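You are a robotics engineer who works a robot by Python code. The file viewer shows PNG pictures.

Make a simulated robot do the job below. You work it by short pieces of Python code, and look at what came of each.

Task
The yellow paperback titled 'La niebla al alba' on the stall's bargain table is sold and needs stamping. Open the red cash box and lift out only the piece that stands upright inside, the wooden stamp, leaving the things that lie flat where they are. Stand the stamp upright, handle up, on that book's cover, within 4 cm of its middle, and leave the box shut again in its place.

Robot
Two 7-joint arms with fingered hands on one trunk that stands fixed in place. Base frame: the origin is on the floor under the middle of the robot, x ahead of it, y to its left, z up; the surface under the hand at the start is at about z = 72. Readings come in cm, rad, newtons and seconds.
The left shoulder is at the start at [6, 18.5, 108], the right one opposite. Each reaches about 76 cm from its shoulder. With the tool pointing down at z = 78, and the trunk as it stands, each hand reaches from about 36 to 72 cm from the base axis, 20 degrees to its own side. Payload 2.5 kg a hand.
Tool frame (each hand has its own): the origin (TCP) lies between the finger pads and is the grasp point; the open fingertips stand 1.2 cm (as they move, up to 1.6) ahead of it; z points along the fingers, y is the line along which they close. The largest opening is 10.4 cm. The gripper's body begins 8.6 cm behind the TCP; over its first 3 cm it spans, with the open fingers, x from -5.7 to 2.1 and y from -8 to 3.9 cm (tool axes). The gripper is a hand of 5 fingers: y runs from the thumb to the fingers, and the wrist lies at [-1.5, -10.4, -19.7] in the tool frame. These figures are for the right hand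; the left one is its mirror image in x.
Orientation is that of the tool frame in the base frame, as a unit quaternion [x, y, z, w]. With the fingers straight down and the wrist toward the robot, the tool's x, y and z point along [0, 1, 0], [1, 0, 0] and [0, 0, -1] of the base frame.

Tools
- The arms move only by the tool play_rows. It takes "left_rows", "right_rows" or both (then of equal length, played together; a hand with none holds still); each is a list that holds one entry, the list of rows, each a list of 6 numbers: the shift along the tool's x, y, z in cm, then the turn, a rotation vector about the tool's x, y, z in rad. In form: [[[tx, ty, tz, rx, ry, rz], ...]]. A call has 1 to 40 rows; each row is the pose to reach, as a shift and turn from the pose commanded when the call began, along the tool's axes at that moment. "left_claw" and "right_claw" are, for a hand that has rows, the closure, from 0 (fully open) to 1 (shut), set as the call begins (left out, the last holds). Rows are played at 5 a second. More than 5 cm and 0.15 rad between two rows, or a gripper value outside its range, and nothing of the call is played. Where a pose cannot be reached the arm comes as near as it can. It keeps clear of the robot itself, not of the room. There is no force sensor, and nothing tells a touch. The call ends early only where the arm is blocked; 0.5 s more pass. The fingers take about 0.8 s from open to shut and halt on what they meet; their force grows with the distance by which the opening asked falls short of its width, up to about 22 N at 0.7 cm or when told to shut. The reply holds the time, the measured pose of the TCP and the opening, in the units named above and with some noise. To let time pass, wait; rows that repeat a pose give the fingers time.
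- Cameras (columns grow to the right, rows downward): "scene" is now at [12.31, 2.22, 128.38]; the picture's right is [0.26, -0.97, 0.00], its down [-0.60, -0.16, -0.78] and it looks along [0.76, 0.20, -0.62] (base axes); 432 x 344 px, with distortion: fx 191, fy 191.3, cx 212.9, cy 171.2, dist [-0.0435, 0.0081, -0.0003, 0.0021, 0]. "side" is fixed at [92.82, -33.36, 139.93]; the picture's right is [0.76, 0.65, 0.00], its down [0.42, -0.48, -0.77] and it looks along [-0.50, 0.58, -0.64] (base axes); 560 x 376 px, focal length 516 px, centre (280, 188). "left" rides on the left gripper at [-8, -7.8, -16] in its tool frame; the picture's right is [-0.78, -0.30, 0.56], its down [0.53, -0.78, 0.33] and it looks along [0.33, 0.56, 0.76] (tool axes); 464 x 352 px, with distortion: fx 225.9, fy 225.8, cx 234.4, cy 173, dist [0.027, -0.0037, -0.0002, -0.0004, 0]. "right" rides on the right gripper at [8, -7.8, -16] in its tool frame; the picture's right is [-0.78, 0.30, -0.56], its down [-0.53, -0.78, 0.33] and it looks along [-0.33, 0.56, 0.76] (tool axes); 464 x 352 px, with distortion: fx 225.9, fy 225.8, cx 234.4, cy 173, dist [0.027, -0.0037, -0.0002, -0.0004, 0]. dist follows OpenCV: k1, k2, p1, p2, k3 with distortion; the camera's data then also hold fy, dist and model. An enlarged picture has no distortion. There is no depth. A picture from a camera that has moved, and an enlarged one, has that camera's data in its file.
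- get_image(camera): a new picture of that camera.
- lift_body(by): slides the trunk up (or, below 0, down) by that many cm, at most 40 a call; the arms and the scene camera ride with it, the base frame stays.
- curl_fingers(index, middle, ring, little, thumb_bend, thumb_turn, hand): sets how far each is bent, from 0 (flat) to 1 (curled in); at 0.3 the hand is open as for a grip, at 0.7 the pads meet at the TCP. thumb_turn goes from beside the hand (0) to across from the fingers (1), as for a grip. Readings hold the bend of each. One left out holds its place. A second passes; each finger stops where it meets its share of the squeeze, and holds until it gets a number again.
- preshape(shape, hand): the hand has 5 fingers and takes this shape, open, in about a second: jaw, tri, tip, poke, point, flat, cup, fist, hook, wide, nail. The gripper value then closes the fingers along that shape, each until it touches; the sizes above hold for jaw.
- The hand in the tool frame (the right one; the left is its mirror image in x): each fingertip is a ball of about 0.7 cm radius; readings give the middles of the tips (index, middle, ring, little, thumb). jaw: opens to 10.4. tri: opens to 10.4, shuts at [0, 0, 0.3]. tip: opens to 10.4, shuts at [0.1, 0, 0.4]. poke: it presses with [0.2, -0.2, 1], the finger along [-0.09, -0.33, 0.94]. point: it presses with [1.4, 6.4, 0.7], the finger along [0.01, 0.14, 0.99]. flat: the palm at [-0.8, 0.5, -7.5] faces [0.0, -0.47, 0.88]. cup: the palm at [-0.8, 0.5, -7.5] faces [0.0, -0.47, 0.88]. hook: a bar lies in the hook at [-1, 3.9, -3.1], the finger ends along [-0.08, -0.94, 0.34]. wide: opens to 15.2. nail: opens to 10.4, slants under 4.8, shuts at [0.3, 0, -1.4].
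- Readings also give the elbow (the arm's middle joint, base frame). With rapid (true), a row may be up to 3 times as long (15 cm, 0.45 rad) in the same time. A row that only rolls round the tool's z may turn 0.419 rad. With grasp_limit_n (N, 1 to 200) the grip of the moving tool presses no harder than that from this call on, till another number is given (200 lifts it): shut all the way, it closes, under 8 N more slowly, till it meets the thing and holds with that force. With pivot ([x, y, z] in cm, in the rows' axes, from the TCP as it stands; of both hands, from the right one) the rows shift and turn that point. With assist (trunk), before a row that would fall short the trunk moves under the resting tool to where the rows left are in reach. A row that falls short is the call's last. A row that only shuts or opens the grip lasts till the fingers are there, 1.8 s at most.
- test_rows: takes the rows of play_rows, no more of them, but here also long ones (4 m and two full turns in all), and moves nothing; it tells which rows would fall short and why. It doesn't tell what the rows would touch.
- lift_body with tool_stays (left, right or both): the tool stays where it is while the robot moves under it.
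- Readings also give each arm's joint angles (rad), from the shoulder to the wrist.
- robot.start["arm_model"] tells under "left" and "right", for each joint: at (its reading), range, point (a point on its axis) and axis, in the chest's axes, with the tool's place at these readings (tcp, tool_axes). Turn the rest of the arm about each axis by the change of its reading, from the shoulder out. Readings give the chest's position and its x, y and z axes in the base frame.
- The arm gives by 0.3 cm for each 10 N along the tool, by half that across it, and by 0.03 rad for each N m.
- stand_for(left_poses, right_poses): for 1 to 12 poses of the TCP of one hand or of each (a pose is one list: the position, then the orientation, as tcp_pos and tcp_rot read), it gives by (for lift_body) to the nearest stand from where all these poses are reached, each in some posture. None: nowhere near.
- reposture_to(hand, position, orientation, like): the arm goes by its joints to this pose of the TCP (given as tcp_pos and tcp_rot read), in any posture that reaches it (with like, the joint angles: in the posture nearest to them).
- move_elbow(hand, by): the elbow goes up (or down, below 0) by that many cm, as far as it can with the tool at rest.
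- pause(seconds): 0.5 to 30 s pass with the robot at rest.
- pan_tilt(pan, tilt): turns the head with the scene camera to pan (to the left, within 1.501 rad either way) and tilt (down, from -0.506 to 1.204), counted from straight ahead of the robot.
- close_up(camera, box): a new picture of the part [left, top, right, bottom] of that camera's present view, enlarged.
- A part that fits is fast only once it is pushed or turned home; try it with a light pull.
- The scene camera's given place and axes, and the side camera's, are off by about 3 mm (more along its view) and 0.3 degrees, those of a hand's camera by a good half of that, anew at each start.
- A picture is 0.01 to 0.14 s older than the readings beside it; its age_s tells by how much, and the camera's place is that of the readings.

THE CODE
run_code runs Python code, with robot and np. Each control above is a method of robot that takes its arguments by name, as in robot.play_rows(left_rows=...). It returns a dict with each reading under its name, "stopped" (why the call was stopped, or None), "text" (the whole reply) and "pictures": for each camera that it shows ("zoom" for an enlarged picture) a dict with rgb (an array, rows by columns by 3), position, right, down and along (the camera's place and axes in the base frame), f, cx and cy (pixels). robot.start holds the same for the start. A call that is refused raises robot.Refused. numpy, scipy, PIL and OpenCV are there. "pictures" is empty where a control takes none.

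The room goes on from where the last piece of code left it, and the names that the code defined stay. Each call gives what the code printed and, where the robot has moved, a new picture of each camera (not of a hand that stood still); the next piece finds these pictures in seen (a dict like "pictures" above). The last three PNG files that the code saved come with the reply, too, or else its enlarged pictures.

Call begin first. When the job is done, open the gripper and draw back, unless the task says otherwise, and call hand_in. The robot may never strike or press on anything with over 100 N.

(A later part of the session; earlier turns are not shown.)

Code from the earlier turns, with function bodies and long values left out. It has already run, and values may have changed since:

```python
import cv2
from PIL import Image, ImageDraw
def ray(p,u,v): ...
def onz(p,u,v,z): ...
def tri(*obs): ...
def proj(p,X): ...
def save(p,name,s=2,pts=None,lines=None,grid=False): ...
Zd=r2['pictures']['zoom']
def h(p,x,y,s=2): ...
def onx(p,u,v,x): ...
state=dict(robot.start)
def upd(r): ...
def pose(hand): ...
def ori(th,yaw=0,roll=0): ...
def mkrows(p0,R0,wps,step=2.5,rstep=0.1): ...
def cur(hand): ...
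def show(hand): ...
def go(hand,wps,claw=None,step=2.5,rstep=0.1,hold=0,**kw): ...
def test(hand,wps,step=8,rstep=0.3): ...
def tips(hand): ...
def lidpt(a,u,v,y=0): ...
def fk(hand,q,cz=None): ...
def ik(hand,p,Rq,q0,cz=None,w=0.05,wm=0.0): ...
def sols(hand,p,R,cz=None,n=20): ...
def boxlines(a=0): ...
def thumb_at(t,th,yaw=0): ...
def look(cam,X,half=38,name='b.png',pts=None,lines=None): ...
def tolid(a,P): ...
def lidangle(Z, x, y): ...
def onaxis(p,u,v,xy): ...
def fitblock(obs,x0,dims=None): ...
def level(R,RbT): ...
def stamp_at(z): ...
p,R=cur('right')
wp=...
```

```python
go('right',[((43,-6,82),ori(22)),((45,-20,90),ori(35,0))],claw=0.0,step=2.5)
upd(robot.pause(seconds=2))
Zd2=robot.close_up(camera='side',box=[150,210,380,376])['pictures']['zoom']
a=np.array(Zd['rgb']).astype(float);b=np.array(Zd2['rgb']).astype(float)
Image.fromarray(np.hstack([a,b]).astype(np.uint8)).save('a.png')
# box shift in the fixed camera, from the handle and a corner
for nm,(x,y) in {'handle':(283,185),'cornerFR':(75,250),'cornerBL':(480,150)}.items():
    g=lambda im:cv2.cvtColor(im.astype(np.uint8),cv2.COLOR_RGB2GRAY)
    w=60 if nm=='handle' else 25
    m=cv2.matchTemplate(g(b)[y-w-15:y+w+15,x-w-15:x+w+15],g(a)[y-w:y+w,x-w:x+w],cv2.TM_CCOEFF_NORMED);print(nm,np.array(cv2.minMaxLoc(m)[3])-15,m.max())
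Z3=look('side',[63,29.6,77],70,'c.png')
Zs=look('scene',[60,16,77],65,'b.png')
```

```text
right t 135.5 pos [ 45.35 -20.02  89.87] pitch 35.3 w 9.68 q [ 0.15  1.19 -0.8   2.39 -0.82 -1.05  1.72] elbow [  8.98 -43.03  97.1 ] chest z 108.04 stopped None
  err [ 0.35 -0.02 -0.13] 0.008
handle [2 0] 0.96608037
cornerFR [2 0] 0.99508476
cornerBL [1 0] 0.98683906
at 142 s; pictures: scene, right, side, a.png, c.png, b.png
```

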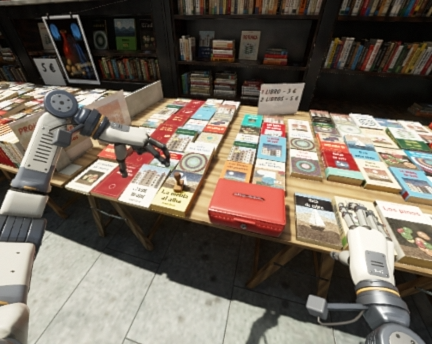

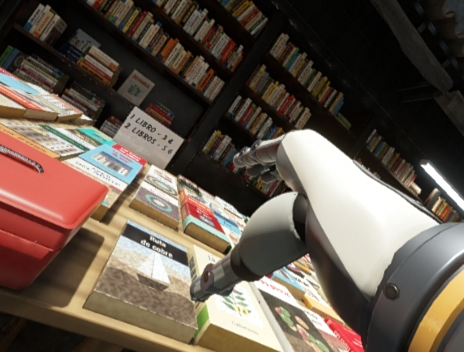

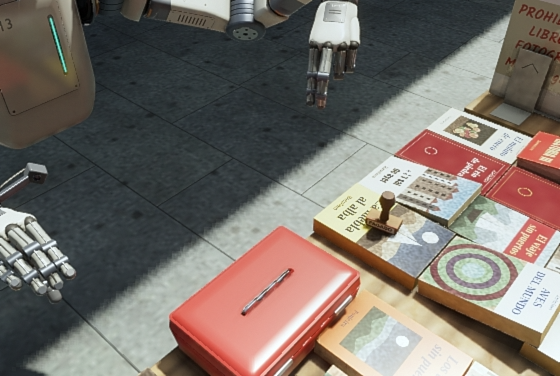

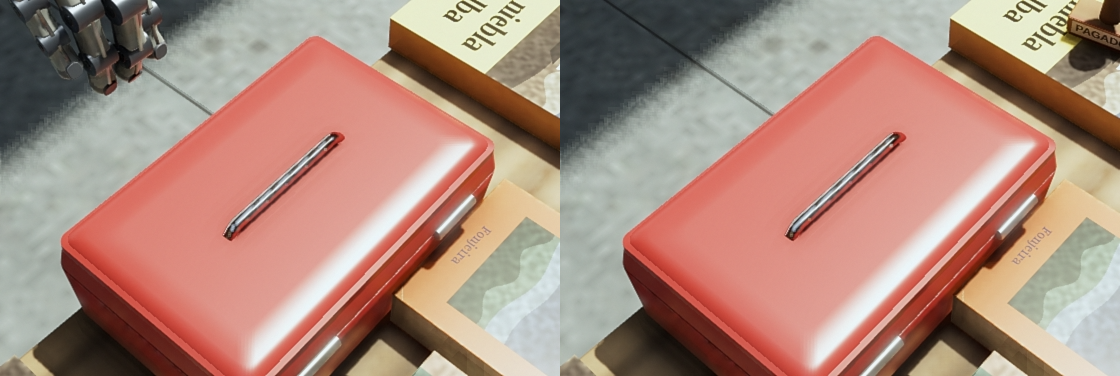

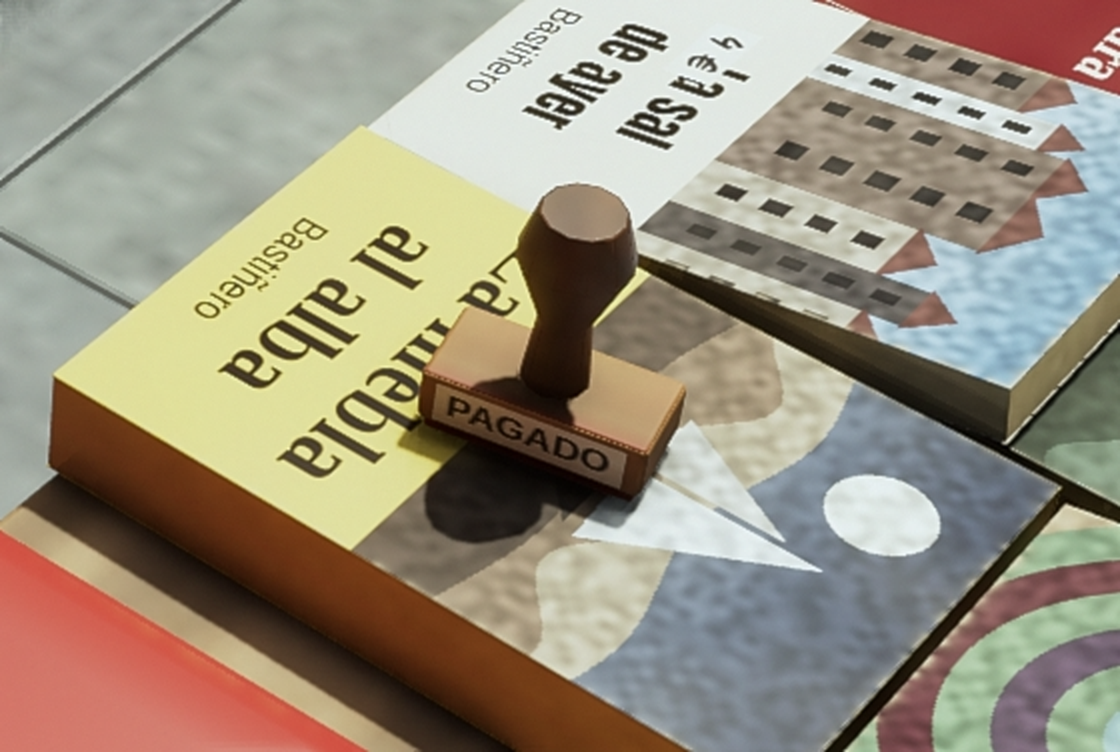

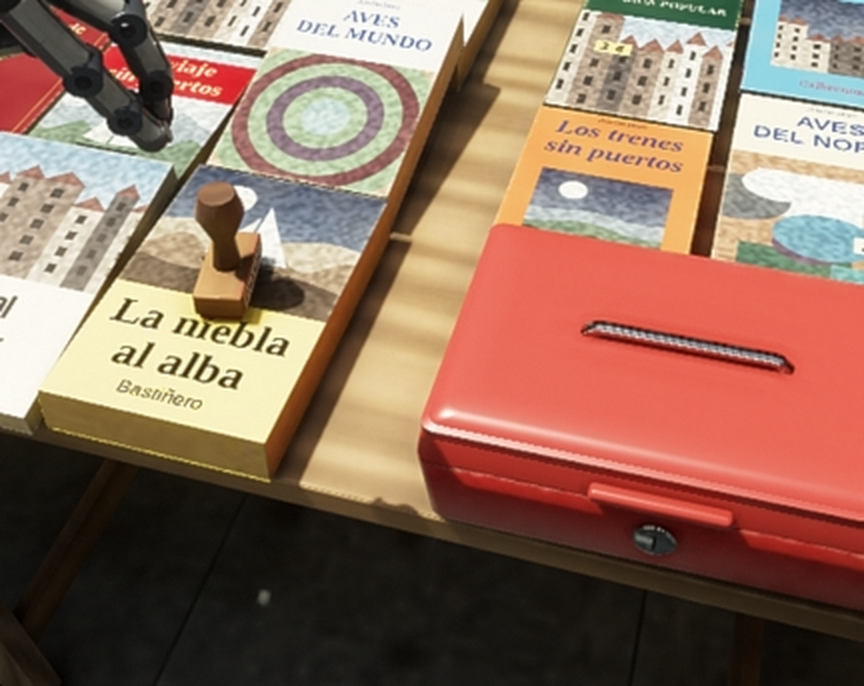

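```python
cs=np.array([onz(*h(Zs,*a),75.4) for a in [(40,392),(266,445),(386,197),(196,163)]]);mid=cs.mean(0)
top=tri(h(Zs,216,195),h(Z3,584,212))[0];foot=tri(h(Zs,226,262),h(Z3,555,378))[0]
print('book middle',mid,'stamp top',top,'handle foot',foot,'offset',np.linalg.norm(foot[:2]-mid[:2]),'lean deg',np.degrees(np.arctan2(np.linalg.norm((top-foot)[:2]),(top-foot)[2])))
print(state['left_width'],state['right_width'],tips('left'),tips('right'))
```

```text
book middle [63.02 30.12 75.4 ] stamp top [62.88 29.74 82.57] handle foot [62.95 29.73 77.23] offset 0.3986406224748731 lean deg 0.7813104494372738
9.72 9.68 [[ 49.2   24.45  97.55]
 [ 50.9   25.22  97.65]
 [ 48.41  32.56 102.31]
 [ 49.22  33.4  102.91]
 [ 44.28  34.89  95.75]] [[ 48.95 -19.43  94.41]
 [ 49.11 -21.05  94.46]
 [ 48.72 -22.81  94.61]
 [ 47.05 -24.29  95.59]
 [ 42.09 -19.98  84.94]]
at 142 s; pictures: none, as the robot has not moved
```

Request:
hand_in()

```text
Handed in.
```

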